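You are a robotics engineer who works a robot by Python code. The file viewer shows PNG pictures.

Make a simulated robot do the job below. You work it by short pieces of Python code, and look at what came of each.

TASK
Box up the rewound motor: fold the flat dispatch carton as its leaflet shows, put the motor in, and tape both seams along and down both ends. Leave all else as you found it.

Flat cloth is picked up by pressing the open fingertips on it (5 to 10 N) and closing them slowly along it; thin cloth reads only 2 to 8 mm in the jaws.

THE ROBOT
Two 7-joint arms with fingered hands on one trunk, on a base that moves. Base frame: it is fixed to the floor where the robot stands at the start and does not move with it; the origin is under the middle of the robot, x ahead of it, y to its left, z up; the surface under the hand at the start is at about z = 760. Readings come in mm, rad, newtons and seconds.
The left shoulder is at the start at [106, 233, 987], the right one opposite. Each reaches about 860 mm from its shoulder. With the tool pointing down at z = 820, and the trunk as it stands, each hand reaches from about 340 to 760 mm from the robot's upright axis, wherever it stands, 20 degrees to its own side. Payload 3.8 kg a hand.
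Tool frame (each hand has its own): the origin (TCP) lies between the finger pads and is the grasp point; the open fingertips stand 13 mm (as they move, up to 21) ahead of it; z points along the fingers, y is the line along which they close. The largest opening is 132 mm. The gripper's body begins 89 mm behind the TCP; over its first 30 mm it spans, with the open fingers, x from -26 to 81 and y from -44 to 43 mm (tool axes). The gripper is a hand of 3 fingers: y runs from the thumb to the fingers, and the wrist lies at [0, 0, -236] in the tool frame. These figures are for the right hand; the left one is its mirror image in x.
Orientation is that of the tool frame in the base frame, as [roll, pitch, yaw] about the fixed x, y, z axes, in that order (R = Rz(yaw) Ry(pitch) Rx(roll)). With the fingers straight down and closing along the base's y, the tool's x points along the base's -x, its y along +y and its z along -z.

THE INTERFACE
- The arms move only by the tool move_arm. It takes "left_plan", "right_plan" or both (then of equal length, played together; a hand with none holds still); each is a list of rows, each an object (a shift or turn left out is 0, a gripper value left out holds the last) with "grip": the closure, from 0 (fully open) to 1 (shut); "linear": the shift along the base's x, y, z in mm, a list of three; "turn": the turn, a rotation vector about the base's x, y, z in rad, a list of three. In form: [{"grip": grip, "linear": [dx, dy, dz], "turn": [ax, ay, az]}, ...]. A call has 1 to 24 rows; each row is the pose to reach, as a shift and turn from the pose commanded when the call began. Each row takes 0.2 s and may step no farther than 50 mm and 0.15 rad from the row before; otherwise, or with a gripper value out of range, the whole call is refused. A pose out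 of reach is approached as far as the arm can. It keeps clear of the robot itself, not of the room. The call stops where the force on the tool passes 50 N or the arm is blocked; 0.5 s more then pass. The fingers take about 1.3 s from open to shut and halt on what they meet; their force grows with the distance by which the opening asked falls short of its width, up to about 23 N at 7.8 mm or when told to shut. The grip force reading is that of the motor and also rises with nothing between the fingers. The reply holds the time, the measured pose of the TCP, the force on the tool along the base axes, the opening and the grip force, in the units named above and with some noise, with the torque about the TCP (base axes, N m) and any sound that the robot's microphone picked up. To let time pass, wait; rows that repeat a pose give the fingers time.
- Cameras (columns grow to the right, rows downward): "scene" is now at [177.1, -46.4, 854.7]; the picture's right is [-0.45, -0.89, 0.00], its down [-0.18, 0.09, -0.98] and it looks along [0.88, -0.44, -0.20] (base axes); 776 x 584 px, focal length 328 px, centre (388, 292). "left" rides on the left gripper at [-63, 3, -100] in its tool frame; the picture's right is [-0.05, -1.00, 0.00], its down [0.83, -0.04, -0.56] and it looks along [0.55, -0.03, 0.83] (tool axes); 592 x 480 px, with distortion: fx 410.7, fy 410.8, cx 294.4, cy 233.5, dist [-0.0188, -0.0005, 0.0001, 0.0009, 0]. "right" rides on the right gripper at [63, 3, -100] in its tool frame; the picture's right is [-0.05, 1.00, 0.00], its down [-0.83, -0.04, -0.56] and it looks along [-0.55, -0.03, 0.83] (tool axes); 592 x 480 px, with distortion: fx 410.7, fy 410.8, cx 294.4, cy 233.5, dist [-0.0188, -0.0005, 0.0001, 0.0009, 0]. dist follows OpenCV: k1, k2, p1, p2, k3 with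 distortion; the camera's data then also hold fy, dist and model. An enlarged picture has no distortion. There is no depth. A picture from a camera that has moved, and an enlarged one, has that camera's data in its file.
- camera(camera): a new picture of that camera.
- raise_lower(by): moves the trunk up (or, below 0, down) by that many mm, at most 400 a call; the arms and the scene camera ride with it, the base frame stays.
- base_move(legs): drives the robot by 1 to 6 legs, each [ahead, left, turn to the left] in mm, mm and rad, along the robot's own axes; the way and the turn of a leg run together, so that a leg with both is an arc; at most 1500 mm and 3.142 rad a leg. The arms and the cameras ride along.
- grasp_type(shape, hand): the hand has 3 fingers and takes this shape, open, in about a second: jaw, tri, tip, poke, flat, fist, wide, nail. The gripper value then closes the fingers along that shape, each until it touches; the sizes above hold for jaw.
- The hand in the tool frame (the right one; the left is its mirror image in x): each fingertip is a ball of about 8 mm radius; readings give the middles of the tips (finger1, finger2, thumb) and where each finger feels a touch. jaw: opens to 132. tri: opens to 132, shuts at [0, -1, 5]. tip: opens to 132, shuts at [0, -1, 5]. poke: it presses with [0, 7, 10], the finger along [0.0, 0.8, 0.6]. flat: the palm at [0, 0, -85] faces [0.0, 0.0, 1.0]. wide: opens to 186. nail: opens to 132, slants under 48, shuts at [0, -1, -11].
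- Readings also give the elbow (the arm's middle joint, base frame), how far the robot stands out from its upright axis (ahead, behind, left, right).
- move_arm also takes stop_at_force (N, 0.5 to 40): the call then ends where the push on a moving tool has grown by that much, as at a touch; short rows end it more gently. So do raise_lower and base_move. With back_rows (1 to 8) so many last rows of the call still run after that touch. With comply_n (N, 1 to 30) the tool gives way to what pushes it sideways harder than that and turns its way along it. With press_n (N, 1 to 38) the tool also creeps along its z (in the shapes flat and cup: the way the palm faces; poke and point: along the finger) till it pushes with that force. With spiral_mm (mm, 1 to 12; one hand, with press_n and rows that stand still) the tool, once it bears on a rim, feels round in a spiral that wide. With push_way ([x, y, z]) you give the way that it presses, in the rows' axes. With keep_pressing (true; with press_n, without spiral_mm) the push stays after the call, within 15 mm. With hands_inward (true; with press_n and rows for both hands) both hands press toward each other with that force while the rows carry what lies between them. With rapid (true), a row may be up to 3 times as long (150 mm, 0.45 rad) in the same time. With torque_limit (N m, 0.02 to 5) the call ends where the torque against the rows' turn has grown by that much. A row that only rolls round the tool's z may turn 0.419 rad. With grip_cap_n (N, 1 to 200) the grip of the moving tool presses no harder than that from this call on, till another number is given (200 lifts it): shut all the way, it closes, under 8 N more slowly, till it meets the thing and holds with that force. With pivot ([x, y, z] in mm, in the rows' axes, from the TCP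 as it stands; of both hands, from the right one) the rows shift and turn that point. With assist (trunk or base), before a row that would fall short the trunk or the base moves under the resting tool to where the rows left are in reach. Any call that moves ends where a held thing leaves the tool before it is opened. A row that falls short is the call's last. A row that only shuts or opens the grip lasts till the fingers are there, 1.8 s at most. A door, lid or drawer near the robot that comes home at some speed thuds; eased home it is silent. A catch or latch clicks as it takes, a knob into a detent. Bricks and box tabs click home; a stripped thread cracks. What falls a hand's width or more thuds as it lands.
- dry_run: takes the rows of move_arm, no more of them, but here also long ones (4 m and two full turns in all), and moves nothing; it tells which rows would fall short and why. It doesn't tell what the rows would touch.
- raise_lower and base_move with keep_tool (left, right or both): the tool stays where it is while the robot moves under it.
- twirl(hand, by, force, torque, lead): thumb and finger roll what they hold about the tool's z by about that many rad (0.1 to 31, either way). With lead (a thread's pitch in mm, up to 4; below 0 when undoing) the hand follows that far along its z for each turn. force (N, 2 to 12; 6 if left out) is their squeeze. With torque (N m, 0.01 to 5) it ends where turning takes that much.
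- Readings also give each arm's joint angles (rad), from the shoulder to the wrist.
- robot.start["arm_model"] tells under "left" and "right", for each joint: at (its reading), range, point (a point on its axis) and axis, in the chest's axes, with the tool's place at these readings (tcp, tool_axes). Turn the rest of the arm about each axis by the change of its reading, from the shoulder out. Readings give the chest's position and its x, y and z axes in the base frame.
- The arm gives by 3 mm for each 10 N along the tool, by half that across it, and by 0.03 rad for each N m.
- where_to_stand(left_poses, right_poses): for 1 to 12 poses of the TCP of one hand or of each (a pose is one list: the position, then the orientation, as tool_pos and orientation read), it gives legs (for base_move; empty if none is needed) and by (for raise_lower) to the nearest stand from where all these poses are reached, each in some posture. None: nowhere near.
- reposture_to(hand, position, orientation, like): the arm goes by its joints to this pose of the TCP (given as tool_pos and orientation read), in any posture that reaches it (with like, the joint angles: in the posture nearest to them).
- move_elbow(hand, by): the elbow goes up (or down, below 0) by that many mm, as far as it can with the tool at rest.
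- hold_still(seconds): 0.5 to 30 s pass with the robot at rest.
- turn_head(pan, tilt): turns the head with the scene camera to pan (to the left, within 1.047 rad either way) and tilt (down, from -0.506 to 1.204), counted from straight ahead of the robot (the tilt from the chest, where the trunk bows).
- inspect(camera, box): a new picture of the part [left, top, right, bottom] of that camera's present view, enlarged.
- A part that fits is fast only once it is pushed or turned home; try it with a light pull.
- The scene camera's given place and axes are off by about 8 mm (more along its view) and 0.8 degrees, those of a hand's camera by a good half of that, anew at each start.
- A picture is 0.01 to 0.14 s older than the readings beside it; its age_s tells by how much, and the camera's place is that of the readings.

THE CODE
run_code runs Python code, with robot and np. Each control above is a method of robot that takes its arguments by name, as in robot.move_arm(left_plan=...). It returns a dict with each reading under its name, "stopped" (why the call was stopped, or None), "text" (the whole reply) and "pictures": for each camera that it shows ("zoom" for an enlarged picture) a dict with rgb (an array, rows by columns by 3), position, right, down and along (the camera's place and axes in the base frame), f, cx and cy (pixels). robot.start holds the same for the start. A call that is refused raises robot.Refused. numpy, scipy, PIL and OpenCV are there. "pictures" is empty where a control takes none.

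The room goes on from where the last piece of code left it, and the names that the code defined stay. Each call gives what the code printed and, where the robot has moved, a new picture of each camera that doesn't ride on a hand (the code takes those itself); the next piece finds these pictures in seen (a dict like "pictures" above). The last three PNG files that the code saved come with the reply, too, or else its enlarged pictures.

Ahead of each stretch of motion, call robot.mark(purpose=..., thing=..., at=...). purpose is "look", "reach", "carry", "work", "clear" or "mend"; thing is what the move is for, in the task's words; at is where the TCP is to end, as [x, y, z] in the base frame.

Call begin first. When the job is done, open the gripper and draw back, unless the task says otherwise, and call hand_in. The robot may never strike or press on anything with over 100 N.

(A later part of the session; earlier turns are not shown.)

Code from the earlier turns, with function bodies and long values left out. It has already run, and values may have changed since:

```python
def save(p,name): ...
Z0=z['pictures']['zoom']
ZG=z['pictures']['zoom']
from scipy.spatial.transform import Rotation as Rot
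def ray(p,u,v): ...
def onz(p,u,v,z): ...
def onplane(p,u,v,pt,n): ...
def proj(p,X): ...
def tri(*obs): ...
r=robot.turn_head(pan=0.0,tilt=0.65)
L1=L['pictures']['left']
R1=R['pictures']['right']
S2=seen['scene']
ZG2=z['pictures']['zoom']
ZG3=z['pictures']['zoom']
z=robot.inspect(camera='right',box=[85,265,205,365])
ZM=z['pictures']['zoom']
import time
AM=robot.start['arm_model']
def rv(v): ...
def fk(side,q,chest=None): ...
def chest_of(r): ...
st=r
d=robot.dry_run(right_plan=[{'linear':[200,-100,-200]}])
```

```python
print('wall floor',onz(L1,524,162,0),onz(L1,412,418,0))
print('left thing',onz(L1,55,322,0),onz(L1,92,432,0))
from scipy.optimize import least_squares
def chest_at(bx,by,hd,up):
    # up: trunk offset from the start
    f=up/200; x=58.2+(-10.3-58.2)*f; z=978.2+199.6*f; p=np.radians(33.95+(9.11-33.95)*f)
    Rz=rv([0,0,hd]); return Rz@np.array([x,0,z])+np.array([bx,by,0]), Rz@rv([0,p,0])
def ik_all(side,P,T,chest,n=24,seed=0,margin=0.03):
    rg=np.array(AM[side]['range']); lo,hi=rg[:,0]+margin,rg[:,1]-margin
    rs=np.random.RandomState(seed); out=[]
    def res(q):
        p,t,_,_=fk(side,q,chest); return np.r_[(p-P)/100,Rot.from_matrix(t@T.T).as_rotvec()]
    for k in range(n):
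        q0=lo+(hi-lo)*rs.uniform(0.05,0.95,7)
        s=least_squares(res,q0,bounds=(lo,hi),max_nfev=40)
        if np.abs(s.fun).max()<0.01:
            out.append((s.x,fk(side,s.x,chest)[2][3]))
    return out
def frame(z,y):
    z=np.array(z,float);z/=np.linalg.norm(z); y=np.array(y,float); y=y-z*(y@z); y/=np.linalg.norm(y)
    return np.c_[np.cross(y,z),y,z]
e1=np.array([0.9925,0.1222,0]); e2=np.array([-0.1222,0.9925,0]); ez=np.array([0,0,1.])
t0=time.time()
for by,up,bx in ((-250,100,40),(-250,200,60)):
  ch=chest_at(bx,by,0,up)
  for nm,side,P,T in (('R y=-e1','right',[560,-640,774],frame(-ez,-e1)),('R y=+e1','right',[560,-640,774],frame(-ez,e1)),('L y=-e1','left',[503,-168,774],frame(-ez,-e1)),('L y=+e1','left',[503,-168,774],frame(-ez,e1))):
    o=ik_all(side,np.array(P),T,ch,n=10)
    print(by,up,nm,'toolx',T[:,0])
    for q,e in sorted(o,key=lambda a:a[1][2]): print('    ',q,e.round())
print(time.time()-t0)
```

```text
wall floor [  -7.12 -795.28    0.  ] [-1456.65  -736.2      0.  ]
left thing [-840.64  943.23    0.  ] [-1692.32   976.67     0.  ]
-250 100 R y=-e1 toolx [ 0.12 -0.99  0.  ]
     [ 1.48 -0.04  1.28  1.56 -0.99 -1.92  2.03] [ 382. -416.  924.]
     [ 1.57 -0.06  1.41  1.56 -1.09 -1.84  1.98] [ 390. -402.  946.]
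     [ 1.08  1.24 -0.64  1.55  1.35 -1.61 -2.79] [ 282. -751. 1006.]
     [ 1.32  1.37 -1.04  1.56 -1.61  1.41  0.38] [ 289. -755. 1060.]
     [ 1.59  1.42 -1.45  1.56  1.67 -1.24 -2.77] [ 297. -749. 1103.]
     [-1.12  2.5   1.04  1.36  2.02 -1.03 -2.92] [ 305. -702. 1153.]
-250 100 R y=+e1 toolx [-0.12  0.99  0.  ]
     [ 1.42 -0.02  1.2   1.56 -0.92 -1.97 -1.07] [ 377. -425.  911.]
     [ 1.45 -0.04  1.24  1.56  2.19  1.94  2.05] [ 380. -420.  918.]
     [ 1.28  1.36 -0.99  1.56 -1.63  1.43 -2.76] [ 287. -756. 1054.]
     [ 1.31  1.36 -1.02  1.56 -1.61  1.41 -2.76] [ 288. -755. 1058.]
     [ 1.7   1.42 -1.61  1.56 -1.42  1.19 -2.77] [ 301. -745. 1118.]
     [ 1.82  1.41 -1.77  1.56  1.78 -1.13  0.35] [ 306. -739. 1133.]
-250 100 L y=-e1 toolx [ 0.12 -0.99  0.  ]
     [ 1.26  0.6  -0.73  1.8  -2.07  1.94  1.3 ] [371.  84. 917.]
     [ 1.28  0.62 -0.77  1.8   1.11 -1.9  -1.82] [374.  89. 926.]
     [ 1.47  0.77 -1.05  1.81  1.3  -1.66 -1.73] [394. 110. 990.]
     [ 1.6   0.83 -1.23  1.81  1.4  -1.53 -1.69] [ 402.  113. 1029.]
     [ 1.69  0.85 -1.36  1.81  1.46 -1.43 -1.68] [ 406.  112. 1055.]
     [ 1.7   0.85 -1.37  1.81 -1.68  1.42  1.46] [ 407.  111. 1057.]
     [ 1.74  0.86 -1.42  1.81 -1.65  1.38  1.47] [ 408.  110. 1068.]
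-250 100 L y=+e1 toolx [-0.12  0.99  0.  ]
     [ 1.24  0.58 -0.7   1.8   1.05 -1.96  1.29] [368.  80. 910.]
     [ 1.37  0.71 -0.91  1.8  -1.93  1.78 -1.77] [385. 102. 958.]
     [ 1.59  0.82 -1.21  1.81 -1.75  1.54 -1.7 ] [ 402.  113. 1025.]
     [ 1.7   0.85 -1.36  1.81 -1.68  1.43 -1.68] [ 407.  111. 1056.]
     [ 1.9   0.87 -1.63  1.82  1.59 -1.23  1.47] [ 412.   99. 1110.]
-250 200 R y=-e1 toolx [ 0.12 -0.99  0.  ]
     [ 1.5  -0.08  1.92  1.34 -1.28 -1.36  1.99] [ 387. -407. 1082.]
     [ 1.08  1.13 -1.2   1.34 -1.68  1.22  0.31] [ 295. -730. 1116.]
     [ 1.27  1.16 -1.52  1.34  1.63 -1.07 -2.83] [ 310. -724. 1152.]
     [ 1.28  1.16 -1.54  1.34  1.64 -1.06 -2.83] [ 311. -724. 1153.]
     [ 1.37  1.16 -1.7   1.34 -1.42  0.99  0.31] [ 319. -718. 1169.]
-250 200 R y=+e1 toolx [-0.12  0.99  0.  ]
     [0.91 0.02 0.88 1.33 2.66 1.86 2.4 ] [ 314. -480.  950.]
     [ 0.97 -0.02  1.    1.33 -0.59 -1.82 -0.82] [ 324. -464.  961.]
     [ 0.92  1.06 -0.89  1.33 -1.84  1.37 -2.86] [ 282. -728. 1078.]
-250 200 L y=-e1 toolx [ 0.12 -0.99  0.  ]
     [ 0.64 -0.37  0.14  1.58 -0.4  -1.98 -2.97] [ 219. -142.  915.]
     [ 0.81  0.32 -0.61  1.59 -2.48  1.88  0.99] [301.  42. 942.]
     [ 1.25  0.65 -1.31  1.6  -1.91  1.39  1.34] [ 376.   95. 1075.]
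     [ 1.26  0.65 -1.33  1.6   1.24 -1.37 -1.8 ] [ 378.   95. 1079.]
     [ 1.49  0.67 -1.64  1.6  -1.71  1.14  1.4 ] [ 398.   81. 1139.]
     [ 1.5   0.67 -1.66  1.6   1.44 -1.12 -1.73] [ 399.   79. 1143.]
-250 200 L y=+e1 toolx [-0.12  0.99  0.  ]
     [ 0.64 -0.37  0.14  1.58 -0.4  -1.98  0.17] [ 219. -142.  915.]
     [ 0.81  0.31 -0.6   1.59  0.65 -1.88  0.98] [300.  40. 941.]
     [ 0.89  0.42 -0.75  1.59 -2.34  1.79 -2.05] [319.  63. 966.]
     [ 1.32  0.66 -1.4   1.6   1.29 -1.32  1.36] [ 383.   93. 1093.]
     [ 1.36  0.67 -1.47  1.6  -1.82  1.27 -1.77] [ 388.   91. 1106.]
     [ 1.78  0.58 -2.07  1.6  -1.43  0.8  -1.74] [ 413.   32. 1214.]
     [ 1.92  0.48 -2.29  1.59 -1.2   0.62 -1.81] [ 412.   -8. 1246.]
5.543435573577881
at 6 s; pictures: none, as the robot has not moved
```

```python
from scipy.spatial.transform import Slerp
def pose_of(r,s): return np.array(r[s+'_tool_pos'],float), Rot.from_euler('xyz',r[s+'_orientation']).as_matrix()
cmd={}
def sync(r,sides=('left','right')):
    global st; st=r
    for s in sides: cmd[s]=pose_of(r,s)
sync(r)
def tips(r,s):
    P,T=pose_of(r,s); return P+np.array(r[s+'_fingertips'])@T.T
def brief(r):
    print('t',r['time_s'],'stopped:',r['stopped'])
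    for s in ('left','right'):
        print(' ',s,r[s+'_tool_pos'],r[s+'_orientation'],'F',r[s+'_force'],'M',r[s+'_torque'],'w',r[s+'_gripper_width'],'gf',r[s+'_finger_force'],'\n      q',r[s+'_joint angles'],'el',r[s+'_elbow'])
    known={'stopped','text','time_s','pictures','trunk travel left (down, up)','robot x, y, heading','stands out','chest position','chest axes','head pan, tilt'}
    for k,v in r.items():
        if k in known or any(k==s+'_'+x for s in('left','right') for x in('tool_pos','orientation','force','torque','gripper_width','finger_force','shape','fingertips','joint angles','elbow')): continue
        print('  *',k,v)
def interp(a,b,f):
    return a[0]+(b[0]-a[0])*f, rv(Rot.from_matrix(b[1]@a[1].T).as_rotvec()*f)@a[1]
def build(left=None,right=None,step=40,astep=0.13,nmin=1):
    # way points (P,T,grip); both lists of equal length; None keeps
    W={s:w for s,w in (('left',left),('right',right)) if w}
    n=len(next(iter(W.values()))); cur={s:cmd[s] for s in W}; out={s:[] for s in W}
    for i in range(n):
        tg={}; k=nmin
        for s in W:
            P,T,g=W[s][i]; P=cur[s][0] if P is None else np.array(P,float); T=cur[s][1] if T is None else T
            tg[s]=(P,T,g)
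            k=max(k,int(np.ceil(np.linalg.norm(P-cur[s][0])/step-1e-6)),int(np.ceil(Rot.from_matrix(T@cur[s][1].T).magnitude()/astep-1e-6)))
        for s in W:
            for j in range(1,k+1): out[s].append(interp(cur[s],tg[s],j/k)+(tg[s][2],))
            cur[s]=tg[s][:2]
    return out
def rows_of(seq,s):
    P0,T0=cmd[s]; rows=[]
    for P,T,g in seq:
        row={'linear':[float(x) for x in P-P0],'turn':[float(x) for x in Rot.from_matrix(T@T0.T).as_rotvec()]}
        if g is not None: row['grip']=float(g)
        rows.append(row)
    return rows
def dry(left=None,right=None):
    kw={}
    for s,w in (('left',left),('right',right)):
        if w:
            cur=cmd[s]; seq=[]
            for P,T,g in w:
                cur=(cur[0] if P is None else np.array(P,float),cur[1] if T is None else T); seq.append(cur+(g,))
            kw[s+'_plan']=rows_of(seq,s)
    d=robot.dry_run(**kw); print('DRY:',d['text']); return d
def go(left=None,right=None,step=40,astep=0.13,nmin=1,quiet=False,**kw):
    global st
    out=build(left,right,step,astep,nmin); n=len(next(iter(out.values())))
    nc=int(np.ceil(n/24)); sz=int(np.ceil(n/nc))
    for i in range(0,n,sz):
        r=robot.move_arm(**{s+'_plan':rows_of(out[s][i:i+sz],s) for s in out},**kw); st=r
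        if r['stopped'] or any(k in kw for k in('press_n','comply_n')): sync(r,tuple(out))
        else:
            for s in out:
                cmd[s]=out[s][i:i+sz][-1][:2]
                err=np.linalg.norm(pose_of(r,s)[0]-cmd[s][0])
                if err>6: print('!!',s,'off by',round(err,1))
        if r['stopped']: break
    if not quiet or r['stopped']: brief(r)
    return r
def cam(c,name=None):
    p=robot.camera(camera=c)['pictures'][c]
    if name: save(p,name)
    return p
def zoom(c,box,name):
    p=robot.inspect(camera=c,box=[int(b) for b in box])['pictures']['zoom']; save(p,name); return p
def mark(purpose,thing,at): robot.mark(purpose=purpose,thing=thing,at=[float(x) for x in at])
D=np.radians
A=np.array([505,-184,760.]); C=np.array([558,-620,760.])
TR=frame(-ez*np.cos(D(28))-e2*np.sin(D(28)),-e1)
TL=rv(ez*D(9))@frame(-ez,-e1)
print(TL@np.array([12.5,35,0])@e2, TL@np.array([0,-36,0])@e2)
TL2=rv(ez*D(-9))@frame(-ez,-e1)
print(TL2@np.array([12.5,35,0])@e2, TL2@np.array([0,-36,0])@e2)
off=np.array([60,-200,0.])
dry(left=[(A+e2*32+ez*150-off,TL2,0.58)],right=[(C-e2*35+ez*150-off,TR,0.9)])
```

```text
-17.82121331833319 5.631610020764275
-6.8708605001804255 -5.631610020764277
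DRY: every row is in reach
left fingertips at the last pose, as now bent (base frame): [[368.0, 63.0, 906.0], [367.0, 39.0, 906.0], [517.0, 46.0, 907.0]]
right fingertips at the last pose, as now bent (base frame): [[430.0, -476.0, 912.0], [427.0, -455.0, 900.0], [577.0, -446.0, 907.0]]
at 6 s; pictures: scene
```

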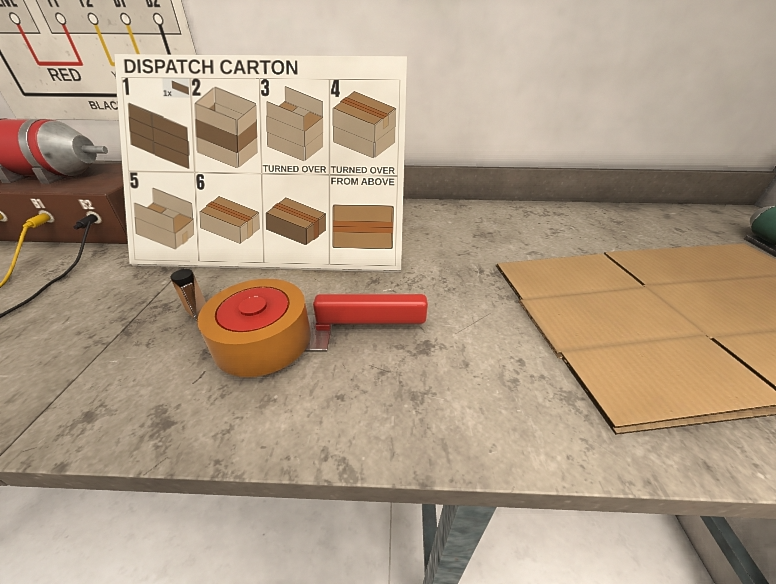

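```python
TL=rv(ez*D(-10))@frame(-ez,-e1)
mark('reach','flat carton',C-e2*35+ez*150-off)
r=go(left=[(A+e2*32+ez*150-off,TL,0.58)],right=[(C-e2*35+ez*150-off,TR,0.9)])
print(r['stands out'],r['left_fingertips'],r['right_fingertips'],r['chest position'])
```

```text
!! left off by 17.8
!! right off by 44.9
t 8.9 stopped: None
  left [441.9, 43.9, 927.4] [-3.14, 0.0, -1.728] F [0.4, -1.0, -0.8] M [-0.01, -0.01, -0.03] w 55.4 gf 0.1 
      q [1.658, 0.705, -1.41, 1.7, -1.538, 1.426, 1.176] el [343.9, 321.7, 1208.1]
  right [473.2, -448.6, 943.6] [-3.089, -0.424, -1.698] F [0.6, -0.5, 0.1] M [0.02, 0.01, -0.02] w 12.7 gf 0.0 
      q [-1.154, 2.567, 0.949, 1.494, -1.468, 1.253, 0.724] el [222.8, -436.6, 1299.2]
  * right hand out of reach, approached as far as the arm can row 13 (row 13: joint 1, 2 at its end (1 is at the shoulder); short by 23.0 mm and 0.122 rad)
  * left joints allow a turn about the tool's z of [4.189, -1.745]
  * right joints allow a turn about the tool's z of [2.269, -3.665]
[533.0, 280.0, 386.0, 516.0] [[-12.2, 34.9, 5.3], [12.2, 35.4, 5.6], [0.0, -36.8, 3.8]] [[12.1, 15.0, 4.6], [-12.4, 15.3, 4.5], [-0.6, -15.1, 4.1]] [-11.4, -0.6, 1179.2]
at 9 s; pictures: scene
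```

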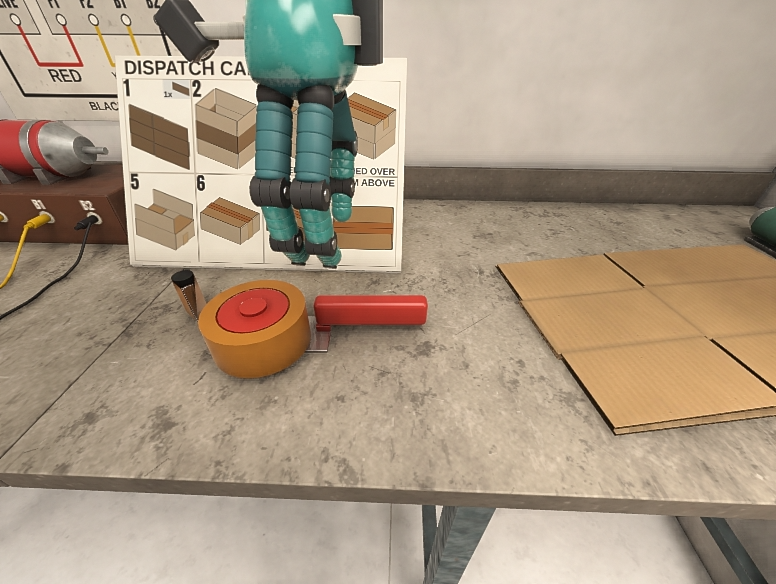

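```python
sync(r)
def ik_near(side,P,T,chest,q0,w=0.02,margin=0.03):
    rg=np.array(AM[side]['range']); lo,hi=rg[:,0]+margin,rg[:,1]-margin; q0=np.clip(q0,lo+1e-4,hi-1e-4)
    def res(q):
        p,t,_,_=fk(side,q,chest); return np.r_[(p-P)/100,Rot.from_matrix(t@T.T).as_rotvec(),w*(q-q0)]
    s=least_squares(res,q0,bounds=(lo,hi),max_nfev=60)
    return s.x,fk(side,s.x,chest)[2][3],float(np.abs(s.fun[:6]).max())
ch=chest_of(r)
for P in (C-e2*35+ez*150-off, C-e2*20+ez*12-off, np.array([535,-450,940])-off):
  print(P)
  for q,e in sorted(ik_all('right',P,TR,ch,n=25),key=lambda a:a[1][2]):
    if q[5]>0: print('    ',q,e.round())
```

```text
[ 502.28 -454.74  910.  ]
     [ 0.88  0.11  0.54  1.58  2.44  1.95 -0.76] [ 256. -253.  955.]
     [ 0.88  0.11  0.54  1.58  2.44  1.95 -0.76] [ 256. -252.  955.]
     [ 1.08 -0.11  0.92  1.59  2.09  1.7  -0.97] [ 278. -176.  989.]
     [ 1.31 -0.22  1.3   1.59  1.86  1.45 -1.08] [ 297. -128. 1042.]
     [ 0.85  0.96 -0.45  1.58 -2.49  1.98  0.24] [ 222. -466. 1057.]
     [ 0.86  0.98 -0.48  1.58 -2.47  1.96  0.25] [ 223. -468. 1062.]
     [ 1.43 -0.24  1.47  1.6   1.76  1.34 -1.11] [ 305. -114. 1070.]
     [ 1.14  1.21 -1.02  1.59 -2.1   1.71  0.48] [ 230. -491. 1150.]
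     [ 1.94 -0.09  2.26  1.59  1.25  0.79 -1.07] [ 329. -111. 1215.]
     [ 2.08  0.06  2.52  1.58  0.94  0.6  -0.91] [ 332. -137. 1266.]
[ 500.44 -439.85  772.  ]
     [ 0.63  0.25  0.21  1.39  2.82  1.77 -0.32] [ 196. -305.  914.]
     [ 0.79 -0.08  0.72  1.4   2.34  1.56 -0.65] [ 221. -205.  926.]
     [ 0.97 -0.22  1.09  1.41  2.09  1.36 -0.8 ] [ 245. -155.  960.]
     [ 0.67  0.69 -0.37  1.4  -2.82  1.77  0.17] [ 200. -415.  972.]
     [ 0.67  0.7  -0.39  1.4  -2.8   1.77  0.18] [ 201. -418.  974.]
     [ 1.13 -0.27  1.36  1.42  1.94  1.21 -0.88] [ 264. -131.  992.]
     [ 0.96  1.   -1.05  1.41 -2.3   1.53  0.53] [ 235. -462. 1071.]
     [ 1.34  1.06 -1.7   1.42 -1.99  1.25  0.72] [ 273. -450. 1151.]
     [ 1.76 -0.04  2.49  1.4   1.14  0.52 -0.85] [ 338. -139. 1156.]
     [ 1.78 -0.02  2.53  1.4   1.08  0.49 -0.82] [ 340. -143. 1162.]
[ 475. -250.  940.]
     [ 1.39  0.88 -1.16  1.75 -1.95  1.98  0.96] [ 310. -398. 1153.]
     [ 1.39  0.88 -1.16  1.75 -1.95  1.98  0.96] [ 310. -398. 1153.]
     [ 1.39  0.88 -1.16  1.75 -1.95  1.98  0.96] [ 310. -398. 1154.]
     [ 1.39  0.88 -1.16  1.75 -1.95  1.98  0.96] [ 310. -397. 1154.]
     [ 1.45  0.9  -1.25  1.75 -1.9   1.91  0.99] [ 312. -398. 1172.]
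     [ 1.46  0.91 -1.27  1.75 -1.89  1.9   0.99] [ 312. -398. 1175.]
at 9 s; pictures: none, as the robot has not moved
```

```python
def eul(T): return [float(x) for x in Rot.from_matrix(T).as_euler('xyz')]
P=C-e2*35+ez*150-off
q,e,err=ik_near('right',P,TR,ch,np.array([1.35,1.25,-1.4,1.59,-1.9,1.5,0.6])); print(q,e,err)
mark('reach','flat carton',P)
r=robot.reposture_to(hand='right',position=[float(x) for x in P],orientation=eul(TR),like=[float(x) for x in q]); sync(r); brief(r); print(r['stands out'])
```

```text
[ 1.39  1.27 -1.41  1.6  -1.94  1.54  0.56] [ 238.49 -486.47 1200.25] 1.5241578351851824e-05
t 14.4 stopped: None
  left [440.5, 44.2, 927.7] [3.141, 0.0, -1.73] F [-0.6, 0.0, 0.1] M [0.02, 0.04, -0.05] w 55.4 gf 0.1 
      q [1.658, 0.703, -1.414, 1.698, -1.536, 1.422, 1.175] el [344.3, 323.2, 1205.1]
  right [502.2, -455.4, 908.6] [-3.141, -0.485, -1.447] F [-1.0, -0.9, 0.2] M [-0.02, -0.01, 0.01] w 12.7 gf 0.0 
      q [1.36, 1.265, -1.368, 1.588, -1.953, 1.553, 0.55] el [235.6, -487.3, 1194.8]
[561.0, 280.0, 385.0, 559.0]
at 14 s; pictures: scene
```

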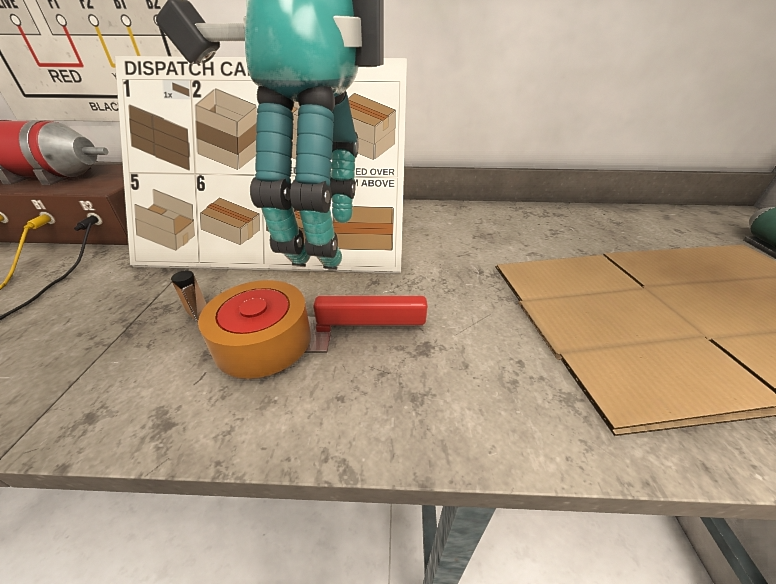

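```python
mark('reach','flat carton',C-e2*35+ez*150)
r=robot.base_move(legs=[[60,-200,0]]); sync(r); brief(r); print(r['robot x, y, heading'],r['stands out'],r['chest position'])
r=robot.turn_head(pan=-0.45,tilt=0.55)
L2=cam('left','l.png'); R2=cam('right','r.png')
```

```text
t 16.9 stopped: None
  left [499.5, -155.4, 927.8] [-3.14, 0.0, -1.73] F [-0.5, -0.2, 0.6] M [-0.03, 0.0, -0.01] w 55.4 gf 0.0 
      q [1.658, 0.703, -1.414, 1.698, -1.536, 1.424, 1.175] el [398.5, 122.4, 1208.7]
  right [560.9, -654.3, 909.5] [-3.141, -0.487, -1.444] F [0.9, 0.4, -0.3] M [-0.03, -0.01, 0.01] w 12.7 gf 0.2 
      q [1.36, 1.265, -1.368, 1.59, -1.955, 1.552, 0.55] el [296.0, -687.6, 1193.5]
[57.0, -202.6, 0.002] [560.0, 280.0, 386.0, 559.0] [45.2, -198.5, 1178.3]
at 18 s; pictures: scene, l.png, r.png
```

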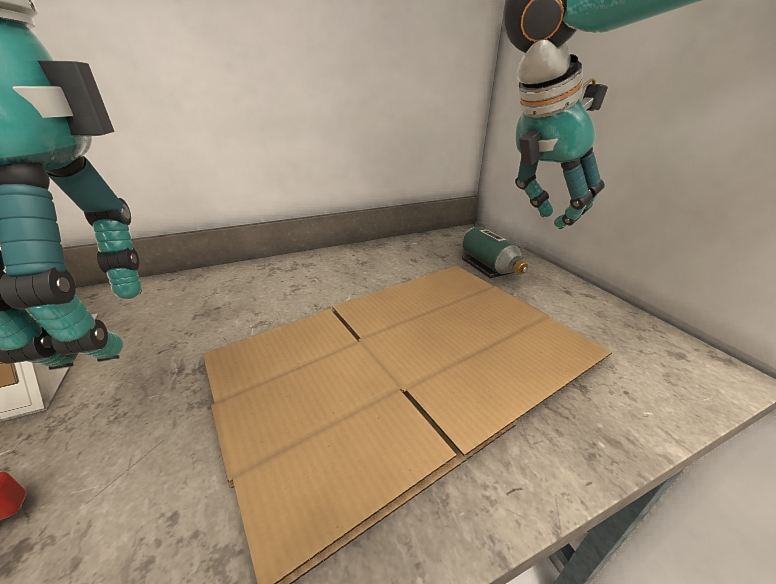

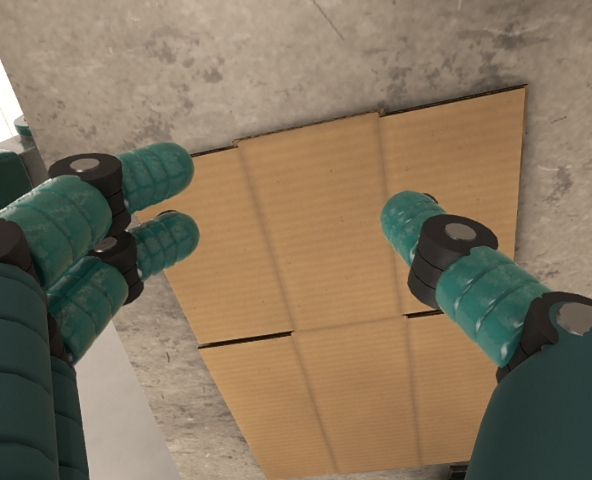

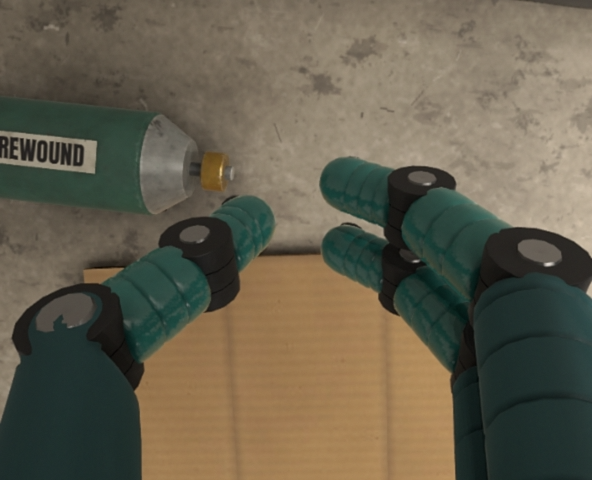

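```python
S3=seen['scene']
for n,(u,v) in dict(An=(235,146),Af=(379,112),farL=(525,88),Bn=(292,332),Bf=(405,316),slotN=(199,347)).items(): print('L',n,onz(L2,u,v,767))
for n,(u,v) in dict(An=(232,481),Af=(214,403),farL=(205,354),Bn=(403,389),Bf=(358,339),slotN=(460,454),nearR=(611,353),farR=(458,266),Cn=(546,318),Cf=(493,287)).items(): print('S',n,onz(S3,u,v,767))
print(tri((L2,292,332),(S3,403,389)),tri((L2,405,316),(S3,358,339)),tri((L2,525,88),(S3,205,354)),tri((L2,199,347),(S3,460,454)),tri((R2,84,269),(S3,458,266)))
print('C edge',onz(R2,290,255,767),onz(R2,84,269,767),onz(R2,225,330,767),onz(R2,386,330,767))
print('shaft',tri((R2,234,174),(ZM,219,64),(S3,526,268)))
z=zoom('left',[200,70,420,190],'z1.png'); z2=zoom('scene',[480,0,660,240],'z2.png')
```

```text
L An [ 456.81 -192.85  767.  ]
L Af [ 552.57 -180.2   767.  ]
L farL [ 643.03 -174.5   767.  ]
L Bn [ 475.08 -373.81  767.  ]
L Bf [ 576.52 -364.66  767.  ]
L slotN [ 386.07 -384.54  767.  ]
S An [ 454.54 -189.84  767.  ]
S Af [ 551.77 -178.25  767.  ]
S farL [ 641.   -170.11  767.  ]
S Bn [ 480.78 -369.9   767.  ]
S Bf [ 584.04 -356.12  767.  ]
S slotN [ 389.59 -380.91  767.  ]
S nearR [ 417.76 -636.89  767.  ]
S farR [ 702.83 -606.73  767.  ]
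S Cn [ 508.47 -622.95  767.  ]
S Cf [ 612.37 -613.49  767.  ]
(array([ 475.86, -367.11,  773.27]), [0.0, 0.0]) (array([ 573.22, -352.76,  777.38]), [0.9, 0.9]) (array([ 640.26, -171.96,  769.32]), [2.1, 2.1]) (array([ 387.93, -379.28,  771.23]), [0.4, 0.4]) (array([ 697.79, -602.16,  770.64]), [0.4, 0.4])
C edge [ 565.99 -621.66  767.  ] [ 700.17 -601.03  767.  ] [ 604.78 -568.29  767.  ] [ 499.71 -577.57  767.  ]
shaft (array([ 600.71, -669.22,  796.04]), [0.5, 0.1, 0.5])
at 18 s; pictures: z1.png, z2.png
```

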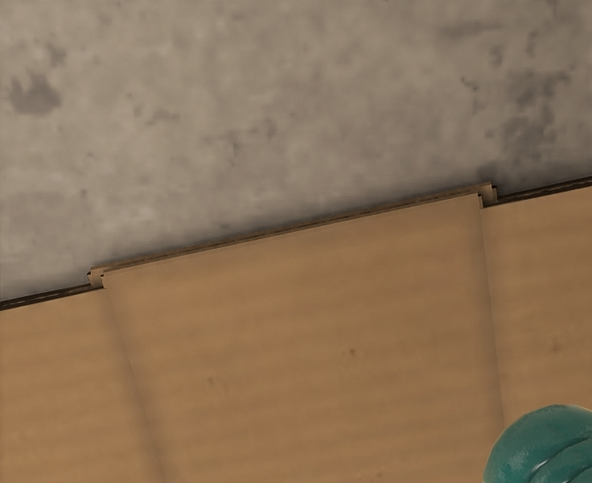

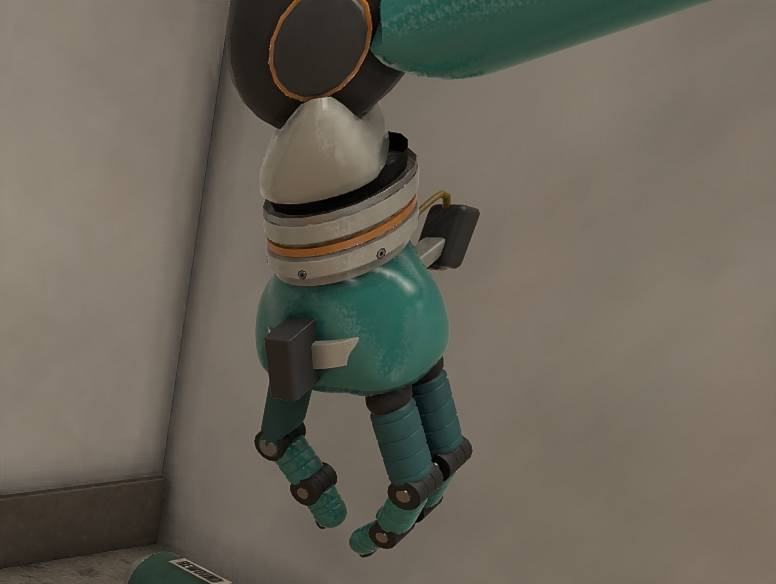

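```python
A=np.array([504,-185,760.]); C=np.array([560,-620,760.])
tipR=np.array([-12.4,15.3,4.5]); tipL=np.array([0,-36.8,3.8])
def tcp_for(tip_pos,T,tip): return np.array(tip_pos)-T@tip
PL=A+e2*24+ez*13; PR=tcp_for(C-e1*8-e2*17+ez*8,TR,tipR)
print(PL,PR)
mark('reach','flat carton',PR)
r=go(left=[(PL+ez*30,TL,None),(PL+ez*8,TL,None)],right=[(PR+ez*30,TR,None),(PR+ez*8,TR,None)],step=30,quiet=True)
r=go(left=[(PL-ez*6,TL,None)],right=[(PR-ez*6,TR,None)],step=2,stop_at_force=3)
print(tips(r,'left'),'\n',tips(r,'right'),r['stands out'])
L3=cam('left','l.png'); R3=cam('right','r.png')
```

```text
[ 501.07 -161.18  773.  ] [ 570.4  -644.75  777.79]
t 21.4 stopped: stopped in row 5 (right hand): the force on the tool changed by as much as was asked; the commanded pose now lies on the row's line, as far along as the tool got
  left [501.3, -163.2, 773.5] [3.139, 0.001, -1.63] F [-0.4, 0.2, 1.3] M [-0.02, 0.05, 0.03] w 55.2 gf 0.0 
      q [1.436, 0.541, -1.546, 1.504, -1.756, 1.229, 1.237] el [396.5, 98.5, 1114.8]
  right [570.8, -644.3, 780.0] [3.141, -0.485, -1.442] F [-0.2, -0.7, 0.1] M [-0.04, 0.06, -0.04] w 12.8 gf 0.1 
      q [1.192, 1.056, -1.424, 1.367, -2.086, 1.361, 0.602] el [318.2, -656.4, 1120.4]
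  * left_touch [None, [12.7, 35.3, 13.7], None]
  * right_touch [None, [-15.7, 13.1, 14.0], None]
  * left joints allow a turn about the tool's z of [4.189, -1.745]
  * right joints allow a turn about the tool's z of [2.793, -3.665]
  * stopped in row 5 (right hand) the force on the tool changed by as much as was asked; the commanded pose now lies on the row's line, as far along as the tool got
[[ 467.17 -148.95  768.3 ]
 [ 465.23 -173.28  767.98]
 [ 538.03 -165.37  769.6 ]] 
 [[ 557.57 -658.97  781.58]
 [ 555.31 -637.58  770.47]
 [ 585.95 -643.73  776.09]] [569.0, 280.0, 367.0, 528.0]
at 21 s; pictures: scene, l.png, r.png
```

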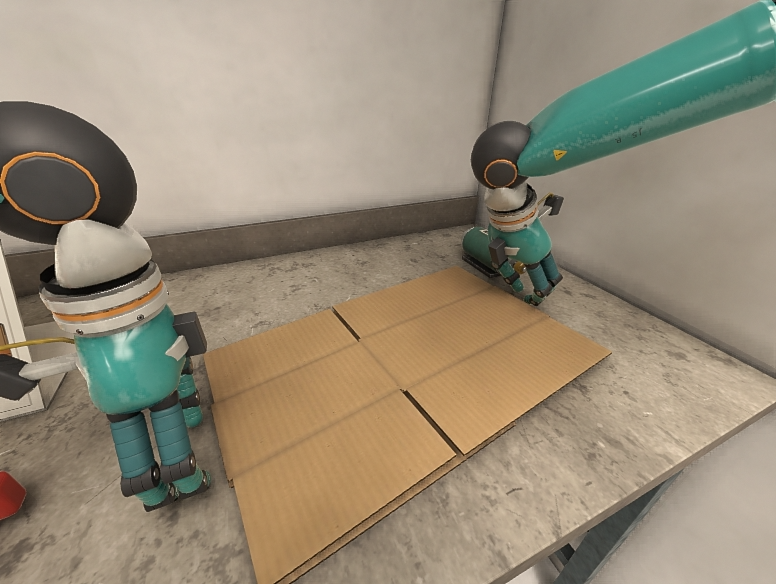

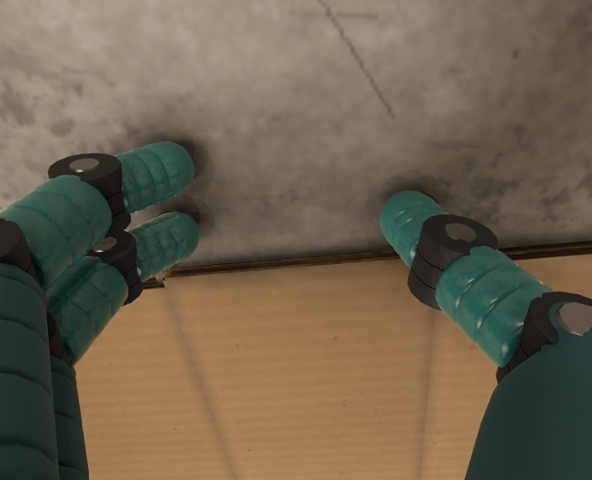

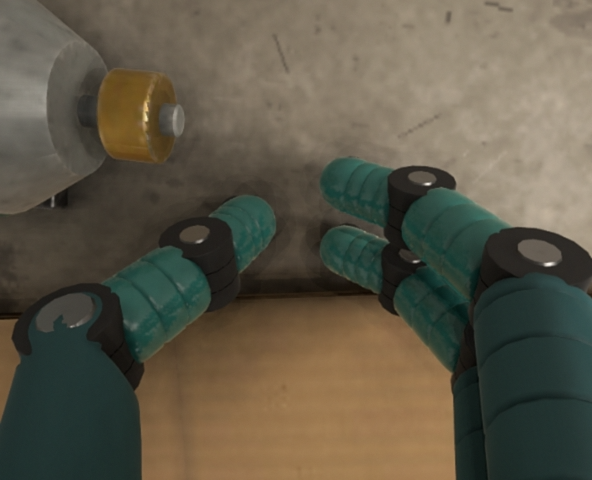

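```python
mark('work','flat carton',cmd['right'][0]+e2*14)
PL=cmd['left'][0]+ez*0.8; PR=cmd['right'][0]+ez*0.8
r=go(left=[(PL-e2*1,TL,None),(PL-e2*12,TL,None)],right=[(PR+e2*1,TR,None),(PR+e2*15,TR,None)],step=1.5,stop_at_force=5)
print(tips(r,'left'),'\n',tips(r,'right'))
L3=cam('left','l.png'); R3=cam('right','r.png')
```

```text
t 24.4 stopped: stopped in row 11 (right hand): the force on the tool changed by as much as was asked; the commanded pose now lies on the row's line, as far along as the tool got
  left [502.1, -170.7, 775.5] [-3.139, 0.004, -1.61] F [-0.3, 1.2, 0.1] M [0.02, -0.01, 0.01] w 55.8 gf 0.0 
      q [1.442, 0.52, -1.543, 1.492, -1.761, 1.234, 1.267] el [400.4, 89.5, 1115.3]
  right [569.9, -632.6, 781.7] [3.139, -0.489, -1.449] F [0.0, -2.2, -0.5] M [-0.03, 0.0, 0.04] w 12.7 gf 0.1 
      q [1.199, 1.042, -1.424, 1.384, -2.091, 1.388, 0.634] el [319.6, -652.1, 1123.6]
  * left_touch [None, None, [6.9, -38.0, 8.7]]
  * right_touch [None, [-17.7, 21.8, -0.3], None]
  * left joints allow a turn about the tool's z of [4.189, -1.745]
  * right joints allow a turn about the tool's z of [2.793, -3.665]
  * stopped in row 11 (right hand) the force on the tool changed by as much as was asked; the commanded pose now lies on the row's line, as far along as the tool got
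[[ 467.72 -157.12  770.16]
 [ 464.89 -180.83  770.06]
 [ 538.88 -172.13  771.8 ]] 
 [[ 556.56 -647.15  783.36]
 [ 554.19 -626.14  772.22]
 [ 585.05 -632.17  777.76]]
at 24 s; pictures: scene, l.png, r.png
```

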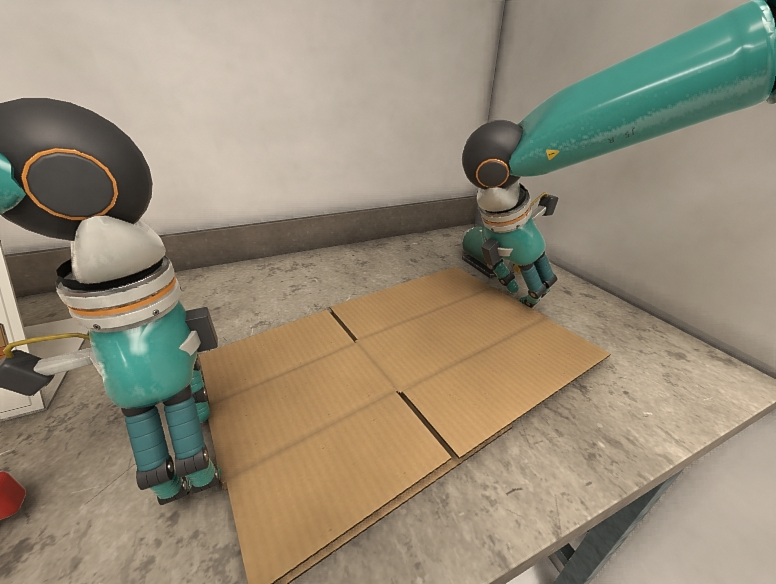

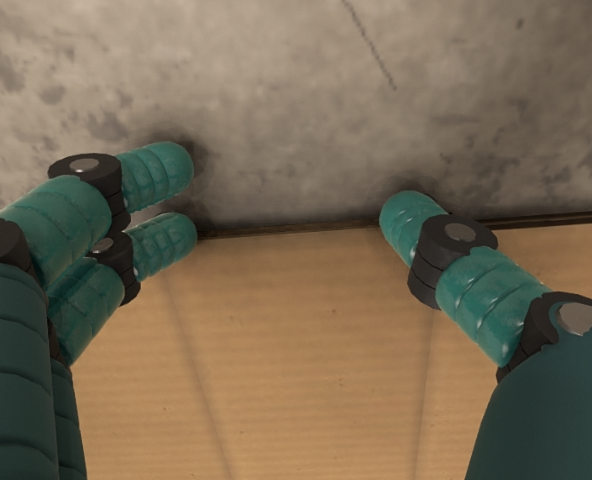

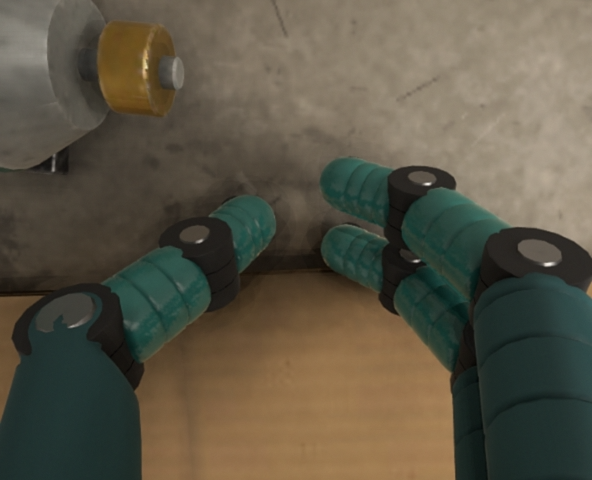

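```python
W_=178.
PR0=cmd['right'][0].copy(); PL0=cmd['left'][0]-ez*1.5
def arcR(th,extra=1.5): return PR0+e2*(W_*(1-np.cos(D(th)))+extra)+ez*W_*np.sin(D(th))
ths=[1,3,6,10,14,18,22,26,30]
mark('work','flat carton',arcR(30))
r=go(left=[(PL0,TL,None)]*len(ths),right=[(arcR(t),TR,None) for t in ths],stop_at_force=15)
```

```text
t 28.7 stopped: None
  left [501.7, -170.9, 774.4] [-3.14, -0.004, -1.628] F [-0.3, 1.0, 0.8] M [-0.02, 0.0, 0.02] w 55.0 gf 0.1 
      q [1.438, 0.522, -1.543, 1.492, -1.759, 1.227, 1.246] el [399.8, 89.6, 1113.1]
  right [564.9, -607.4, 871.2] [3.141, -0.489, -1.454] F [-0.2, -1.6, 0.3] M [-0.04, 0.01, 0.01] w 12.9 gf 0.0 
      q [1.318, 1.134, -1.365, 1.571, -2.007, 1.573, 0.663] el [319.0, -664.1, 1167.9]
  * left_touch [None, None, [7.3, -38.4, 7.8]]
  * left joints allow a turn about the tool's z of [4.189, -1.745]
  * right joints allow a turn about the tool's z of [2.443, -3.665]
at 29 s; pictures: scene
```

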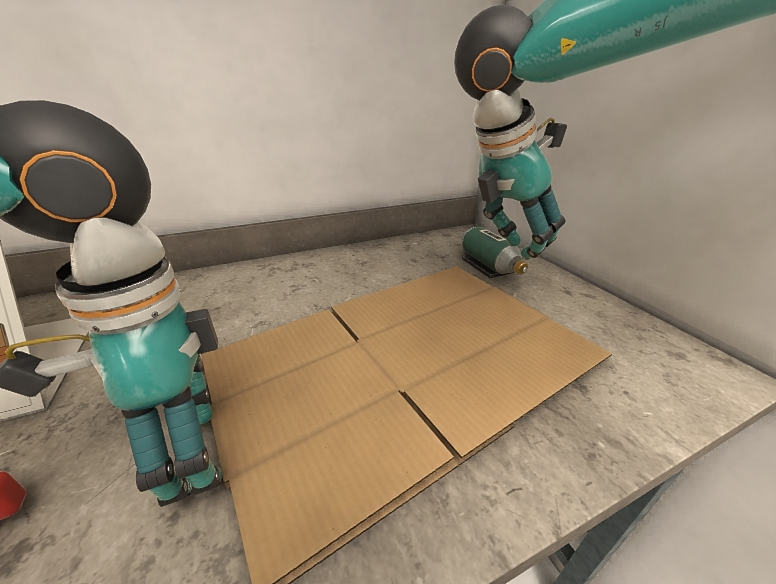

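```python
R4=cam('right','r.png'); 
z=zoom('scene',[450,250,630,385],'z1.png'); Z4=z
z=zoom('scene',[230,400,530,584],'z2.png'); Z5=z
print(tips(r,'right'))
```

```text
[[ 551.5  -621.9   872.83]
 [ 549.23 -600.87  861.69]
 [ 580.06 -607.03  867.29]]
at 29 s; pictures: r.png, z1.png, z2.png
```

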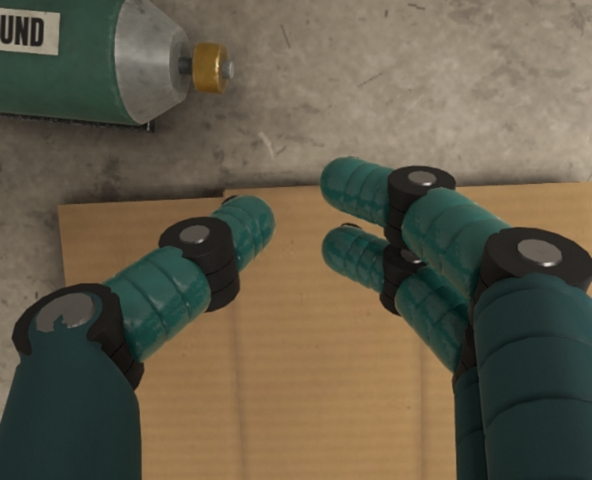

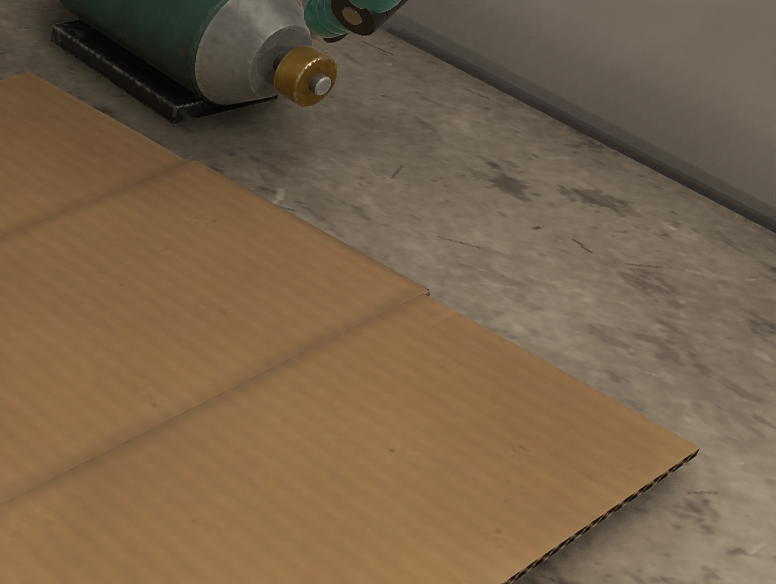

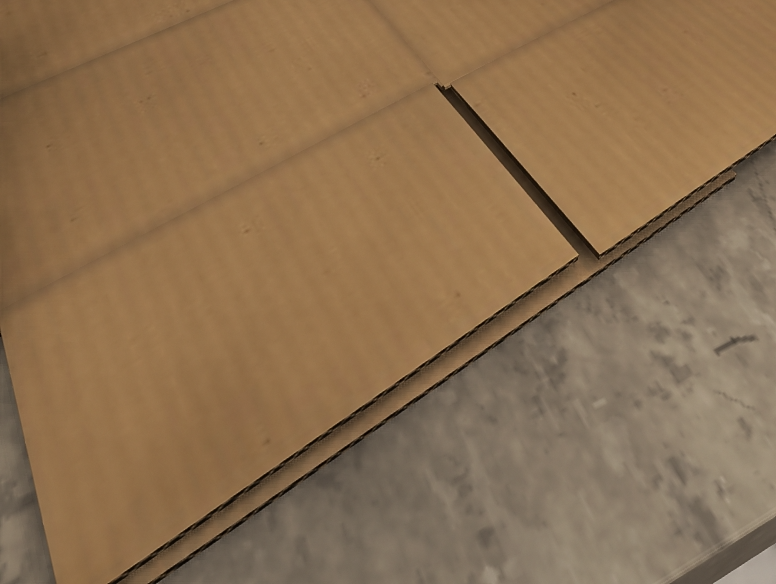

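```python
print(onz(R4,300,187,773),onz(R4,224,190,773),onz(R4,570,182,773))
Ce=onz(R4,300,187,773); Ce=Ce+e1*((np.array([554,-626,0])-Ce)@e1); Ce[2]=760; print(Ce)
TR=frame(-ez*np.cos(D(6))-e2*np.sin(D(6)),-e1)
PR=tcp_for(Ce-e2*14+ez*11.3,TR,tipR); print(PR)
q,e,err=ik_near('right',PR,TR,chest_of(r),np.array(r['right_joint angles'])); print(q,e,err)
mark('mend','flat carton',PR)
r=go(right=[(PR+ez*35-e2*2,TR,None),(PR+ez*10,TR,None),(PR,TR,None)],step=25)
print(tips(r,'right'),r['stands out'])
R4=cam('right','r.png')
```

```text
[ 567.48 -618.7   773.  ] [ 607.37 -614.3   773.  ] [ 427.84 -631.41  773.  ]
[ 553.32 -620.44  760.  ]
[ 571.66 -644.24  777.07]
[ 1.09  1.13 -1.22  1.22 -1.73  1.23  0.23] [ 295.6  -677.46 1119.59] 0.00044680153410302166
t 30.4 stopped: None
  left [501.8, -170.9, 774.3] [3.141, -0.004, -1.628] F [0.2, 0.6, 0.1] M [0.0, 0.01, 0.04] w 55.4 gf 0.1 
      q [1.438, 0.522, -1.543, 1.492, -1.759, 1.227, 1.246] el [399.8, 89.6, 1113.1]
  right [570.7, -644.7, 775.8] [3.14, -0.11, -1.453] F [-0.1, -0.4, -0.8] M [0.03, 0.01, 0.03] w 12.9 gf 0.1 
      q [1.105, 1.131, -1.255, 1.22, -1.721, 1.216, 0.244] el [296.4, -679.4, 1123.4]
  * right joints allow a turn about the tool's z of [2.793, -3.142]
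[[ 557.27 -658.91  772.58]
 [ 554.67 -635.28  770.06]
 [ 585.67 -642.78  771.64]] [571.0, 280.0, 360.0, 544.0]
at 30 s; pictures: scene, r.png
```

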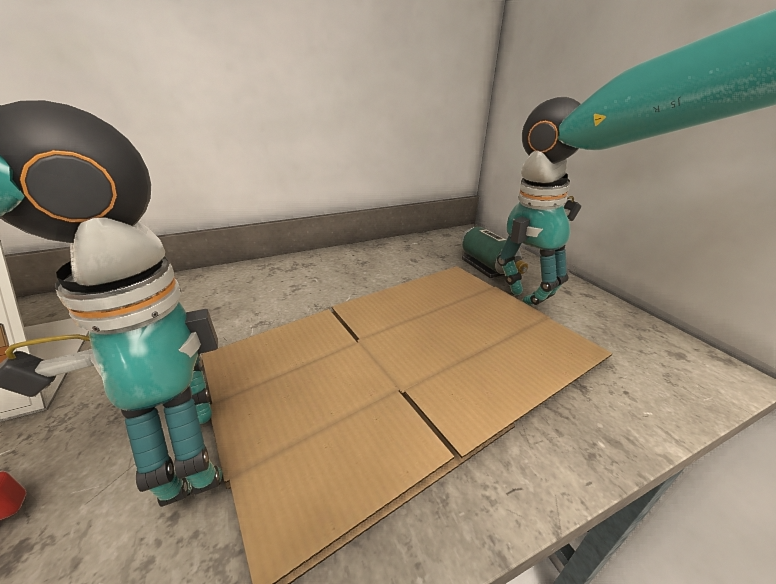

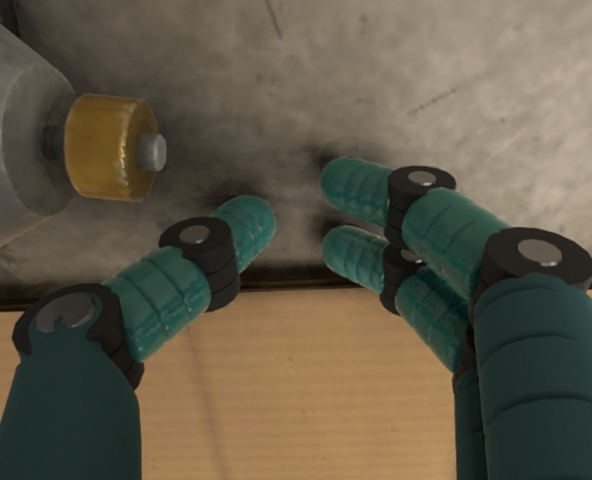

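```python
mark('work','flat carton',cmd['right'][0]+e2*8)
P=cmd['right'][0]+e2*4
r=go(right=[(P,TR,None)]*7,press_n=6,push_way=[float(x) for x in e2],keep_pressing=True)
print(tips(r,'right'),tips(r,'left'))
R4=cam('right','r.png'); L4=cam('left','l.png')
```

```text
t 31.9 stopped: None
  left [502.3, -170.1, 774.4] [-3.14, -0.001, -1.623] F [-0.1, 3.0, 2.0] M [-0.03, -0.07, 0.1] w 55.1 gf 0.0 
      q [1.438, 0.524, -1.543, 1.494, -1.761, 1.229, 1.25] el [399.5, 90.8, 1116.1]
  right [568.9, -634.7, 775.9] [3.136, -0.112, -1.452] F [0.9, -5.2, 3.2] M [-0.02, 0.03, 0.07] w 12.3 gf 0.1 
      q [1.11, 1.126, -1.26, 1.248, -1.737, 1.225, 0.279] el [298.1, -677.9, 1123.5]
  * left_mean force [0.03, 2.23, 1.14]
  * left_touch [None, None, [7.6, -37.5, 8.7]]
  * right_mean force [0.2, -3.41, 1.44]
  * right_still pressing with 6
  * right_touch [None, [-16.7, 17.0, 6.9], None]
  * right joints allow a turn about the tool's z of [2.793, -3.142]
[[ 555.47 -648.92  772.76]
 [ 552.71 -625.96  768.15]
 [ 583.86 -632.79  771.67]] [[ 468.09 -156.1   769.03]
 [ 464.95 -179.77  769.05]
 [ 539.27 -171.84  770.36]]
at 32 s; pictures: scene, r.png, l.png
```

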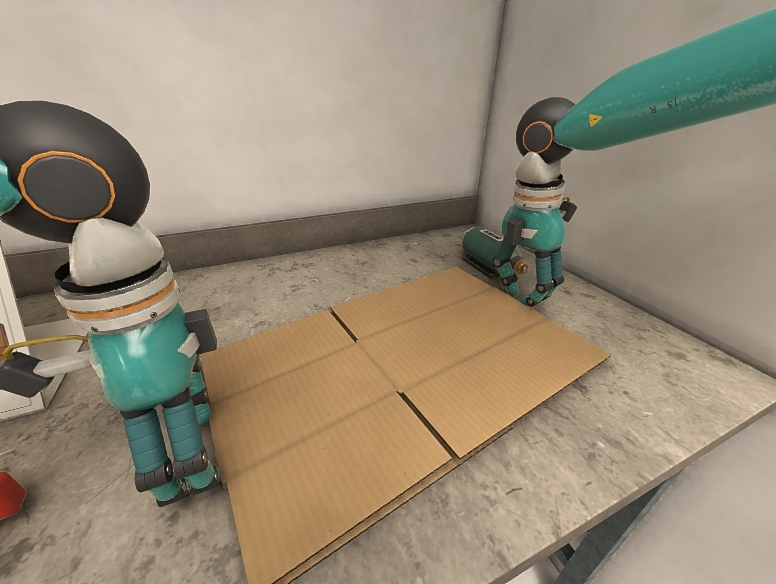

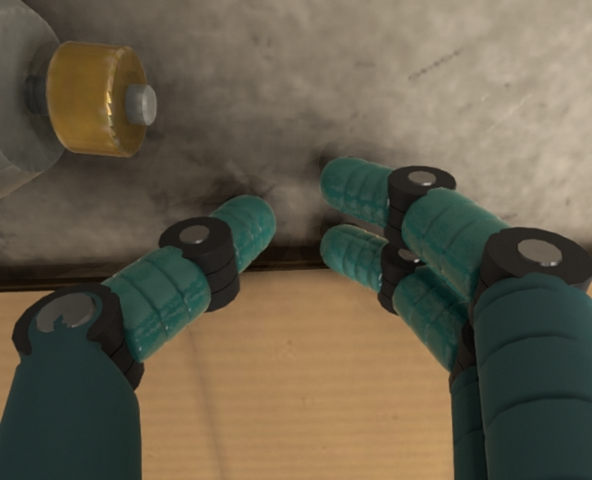

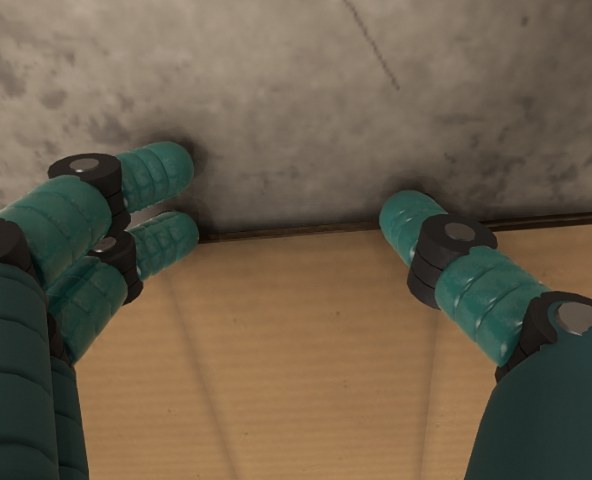

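```python
P=cmd['right'][0].copy()
mark('work','flat carton',P+ez*25)
hs=[0.7,1.5,2.5,3.5,4.5,6,7.5,9,11,13,15,17,19,22,25]
r=go(right=[(P+ez*h+e2*(h*h/356),TR,None) for h in hs],press_n=7,push_way=[float(x) for x in e2],keep_pressing=True)
print(tips(r,'right'),tips(r,'left'))
R4=cam('right','r.png')
```

```text
t 35.3 stopped: None
  left [502.2, -168.9, 775.2] [-3.141, 0.001, -1.619] F [-1.4, 7.7, 2.6] M [0.01, -0.06, 0.21] w 55.0 gf 0.0 
      q [1.438, 0.527, -1.543, 1.497, -1.761, 1.23, 1.255] el [397.8, 90.4, 1113.9]
  right [567.2, -631.7, 799.7] [-3.137, -0.104, -1.451] F [-0.7, -7.3, -0.4] M [-0.06, -0.01, 0.11] w 13.0 gf 0.0 
      q [1.127, 1.173, -1.243, 1.316, -1.721, 1.253, 0.297] el [293.3, -683.4, 1131.9]
  * left_touch [None, [18.3, 35.2, 7.2], [5.8, -39.7, 8.1]]
  * right_still pressing with 7
  * right_touch [None, [-17.0, 16.9, 3.4], None]
  * right joints allow a turn about the tool's z of [2.618, -3.316]
[[ 553.82 -645.92  796.31]
 [ 550.42 -622.59  792.84]
 [ 582.19 -629.72  795.63]] [[ 467.93 -155.03  769.89]
 [ 464.89 -178.71  769.87]
 [ 539.17 -170.48  771.12]]
at 35 s; pictures: scene, r.png
```

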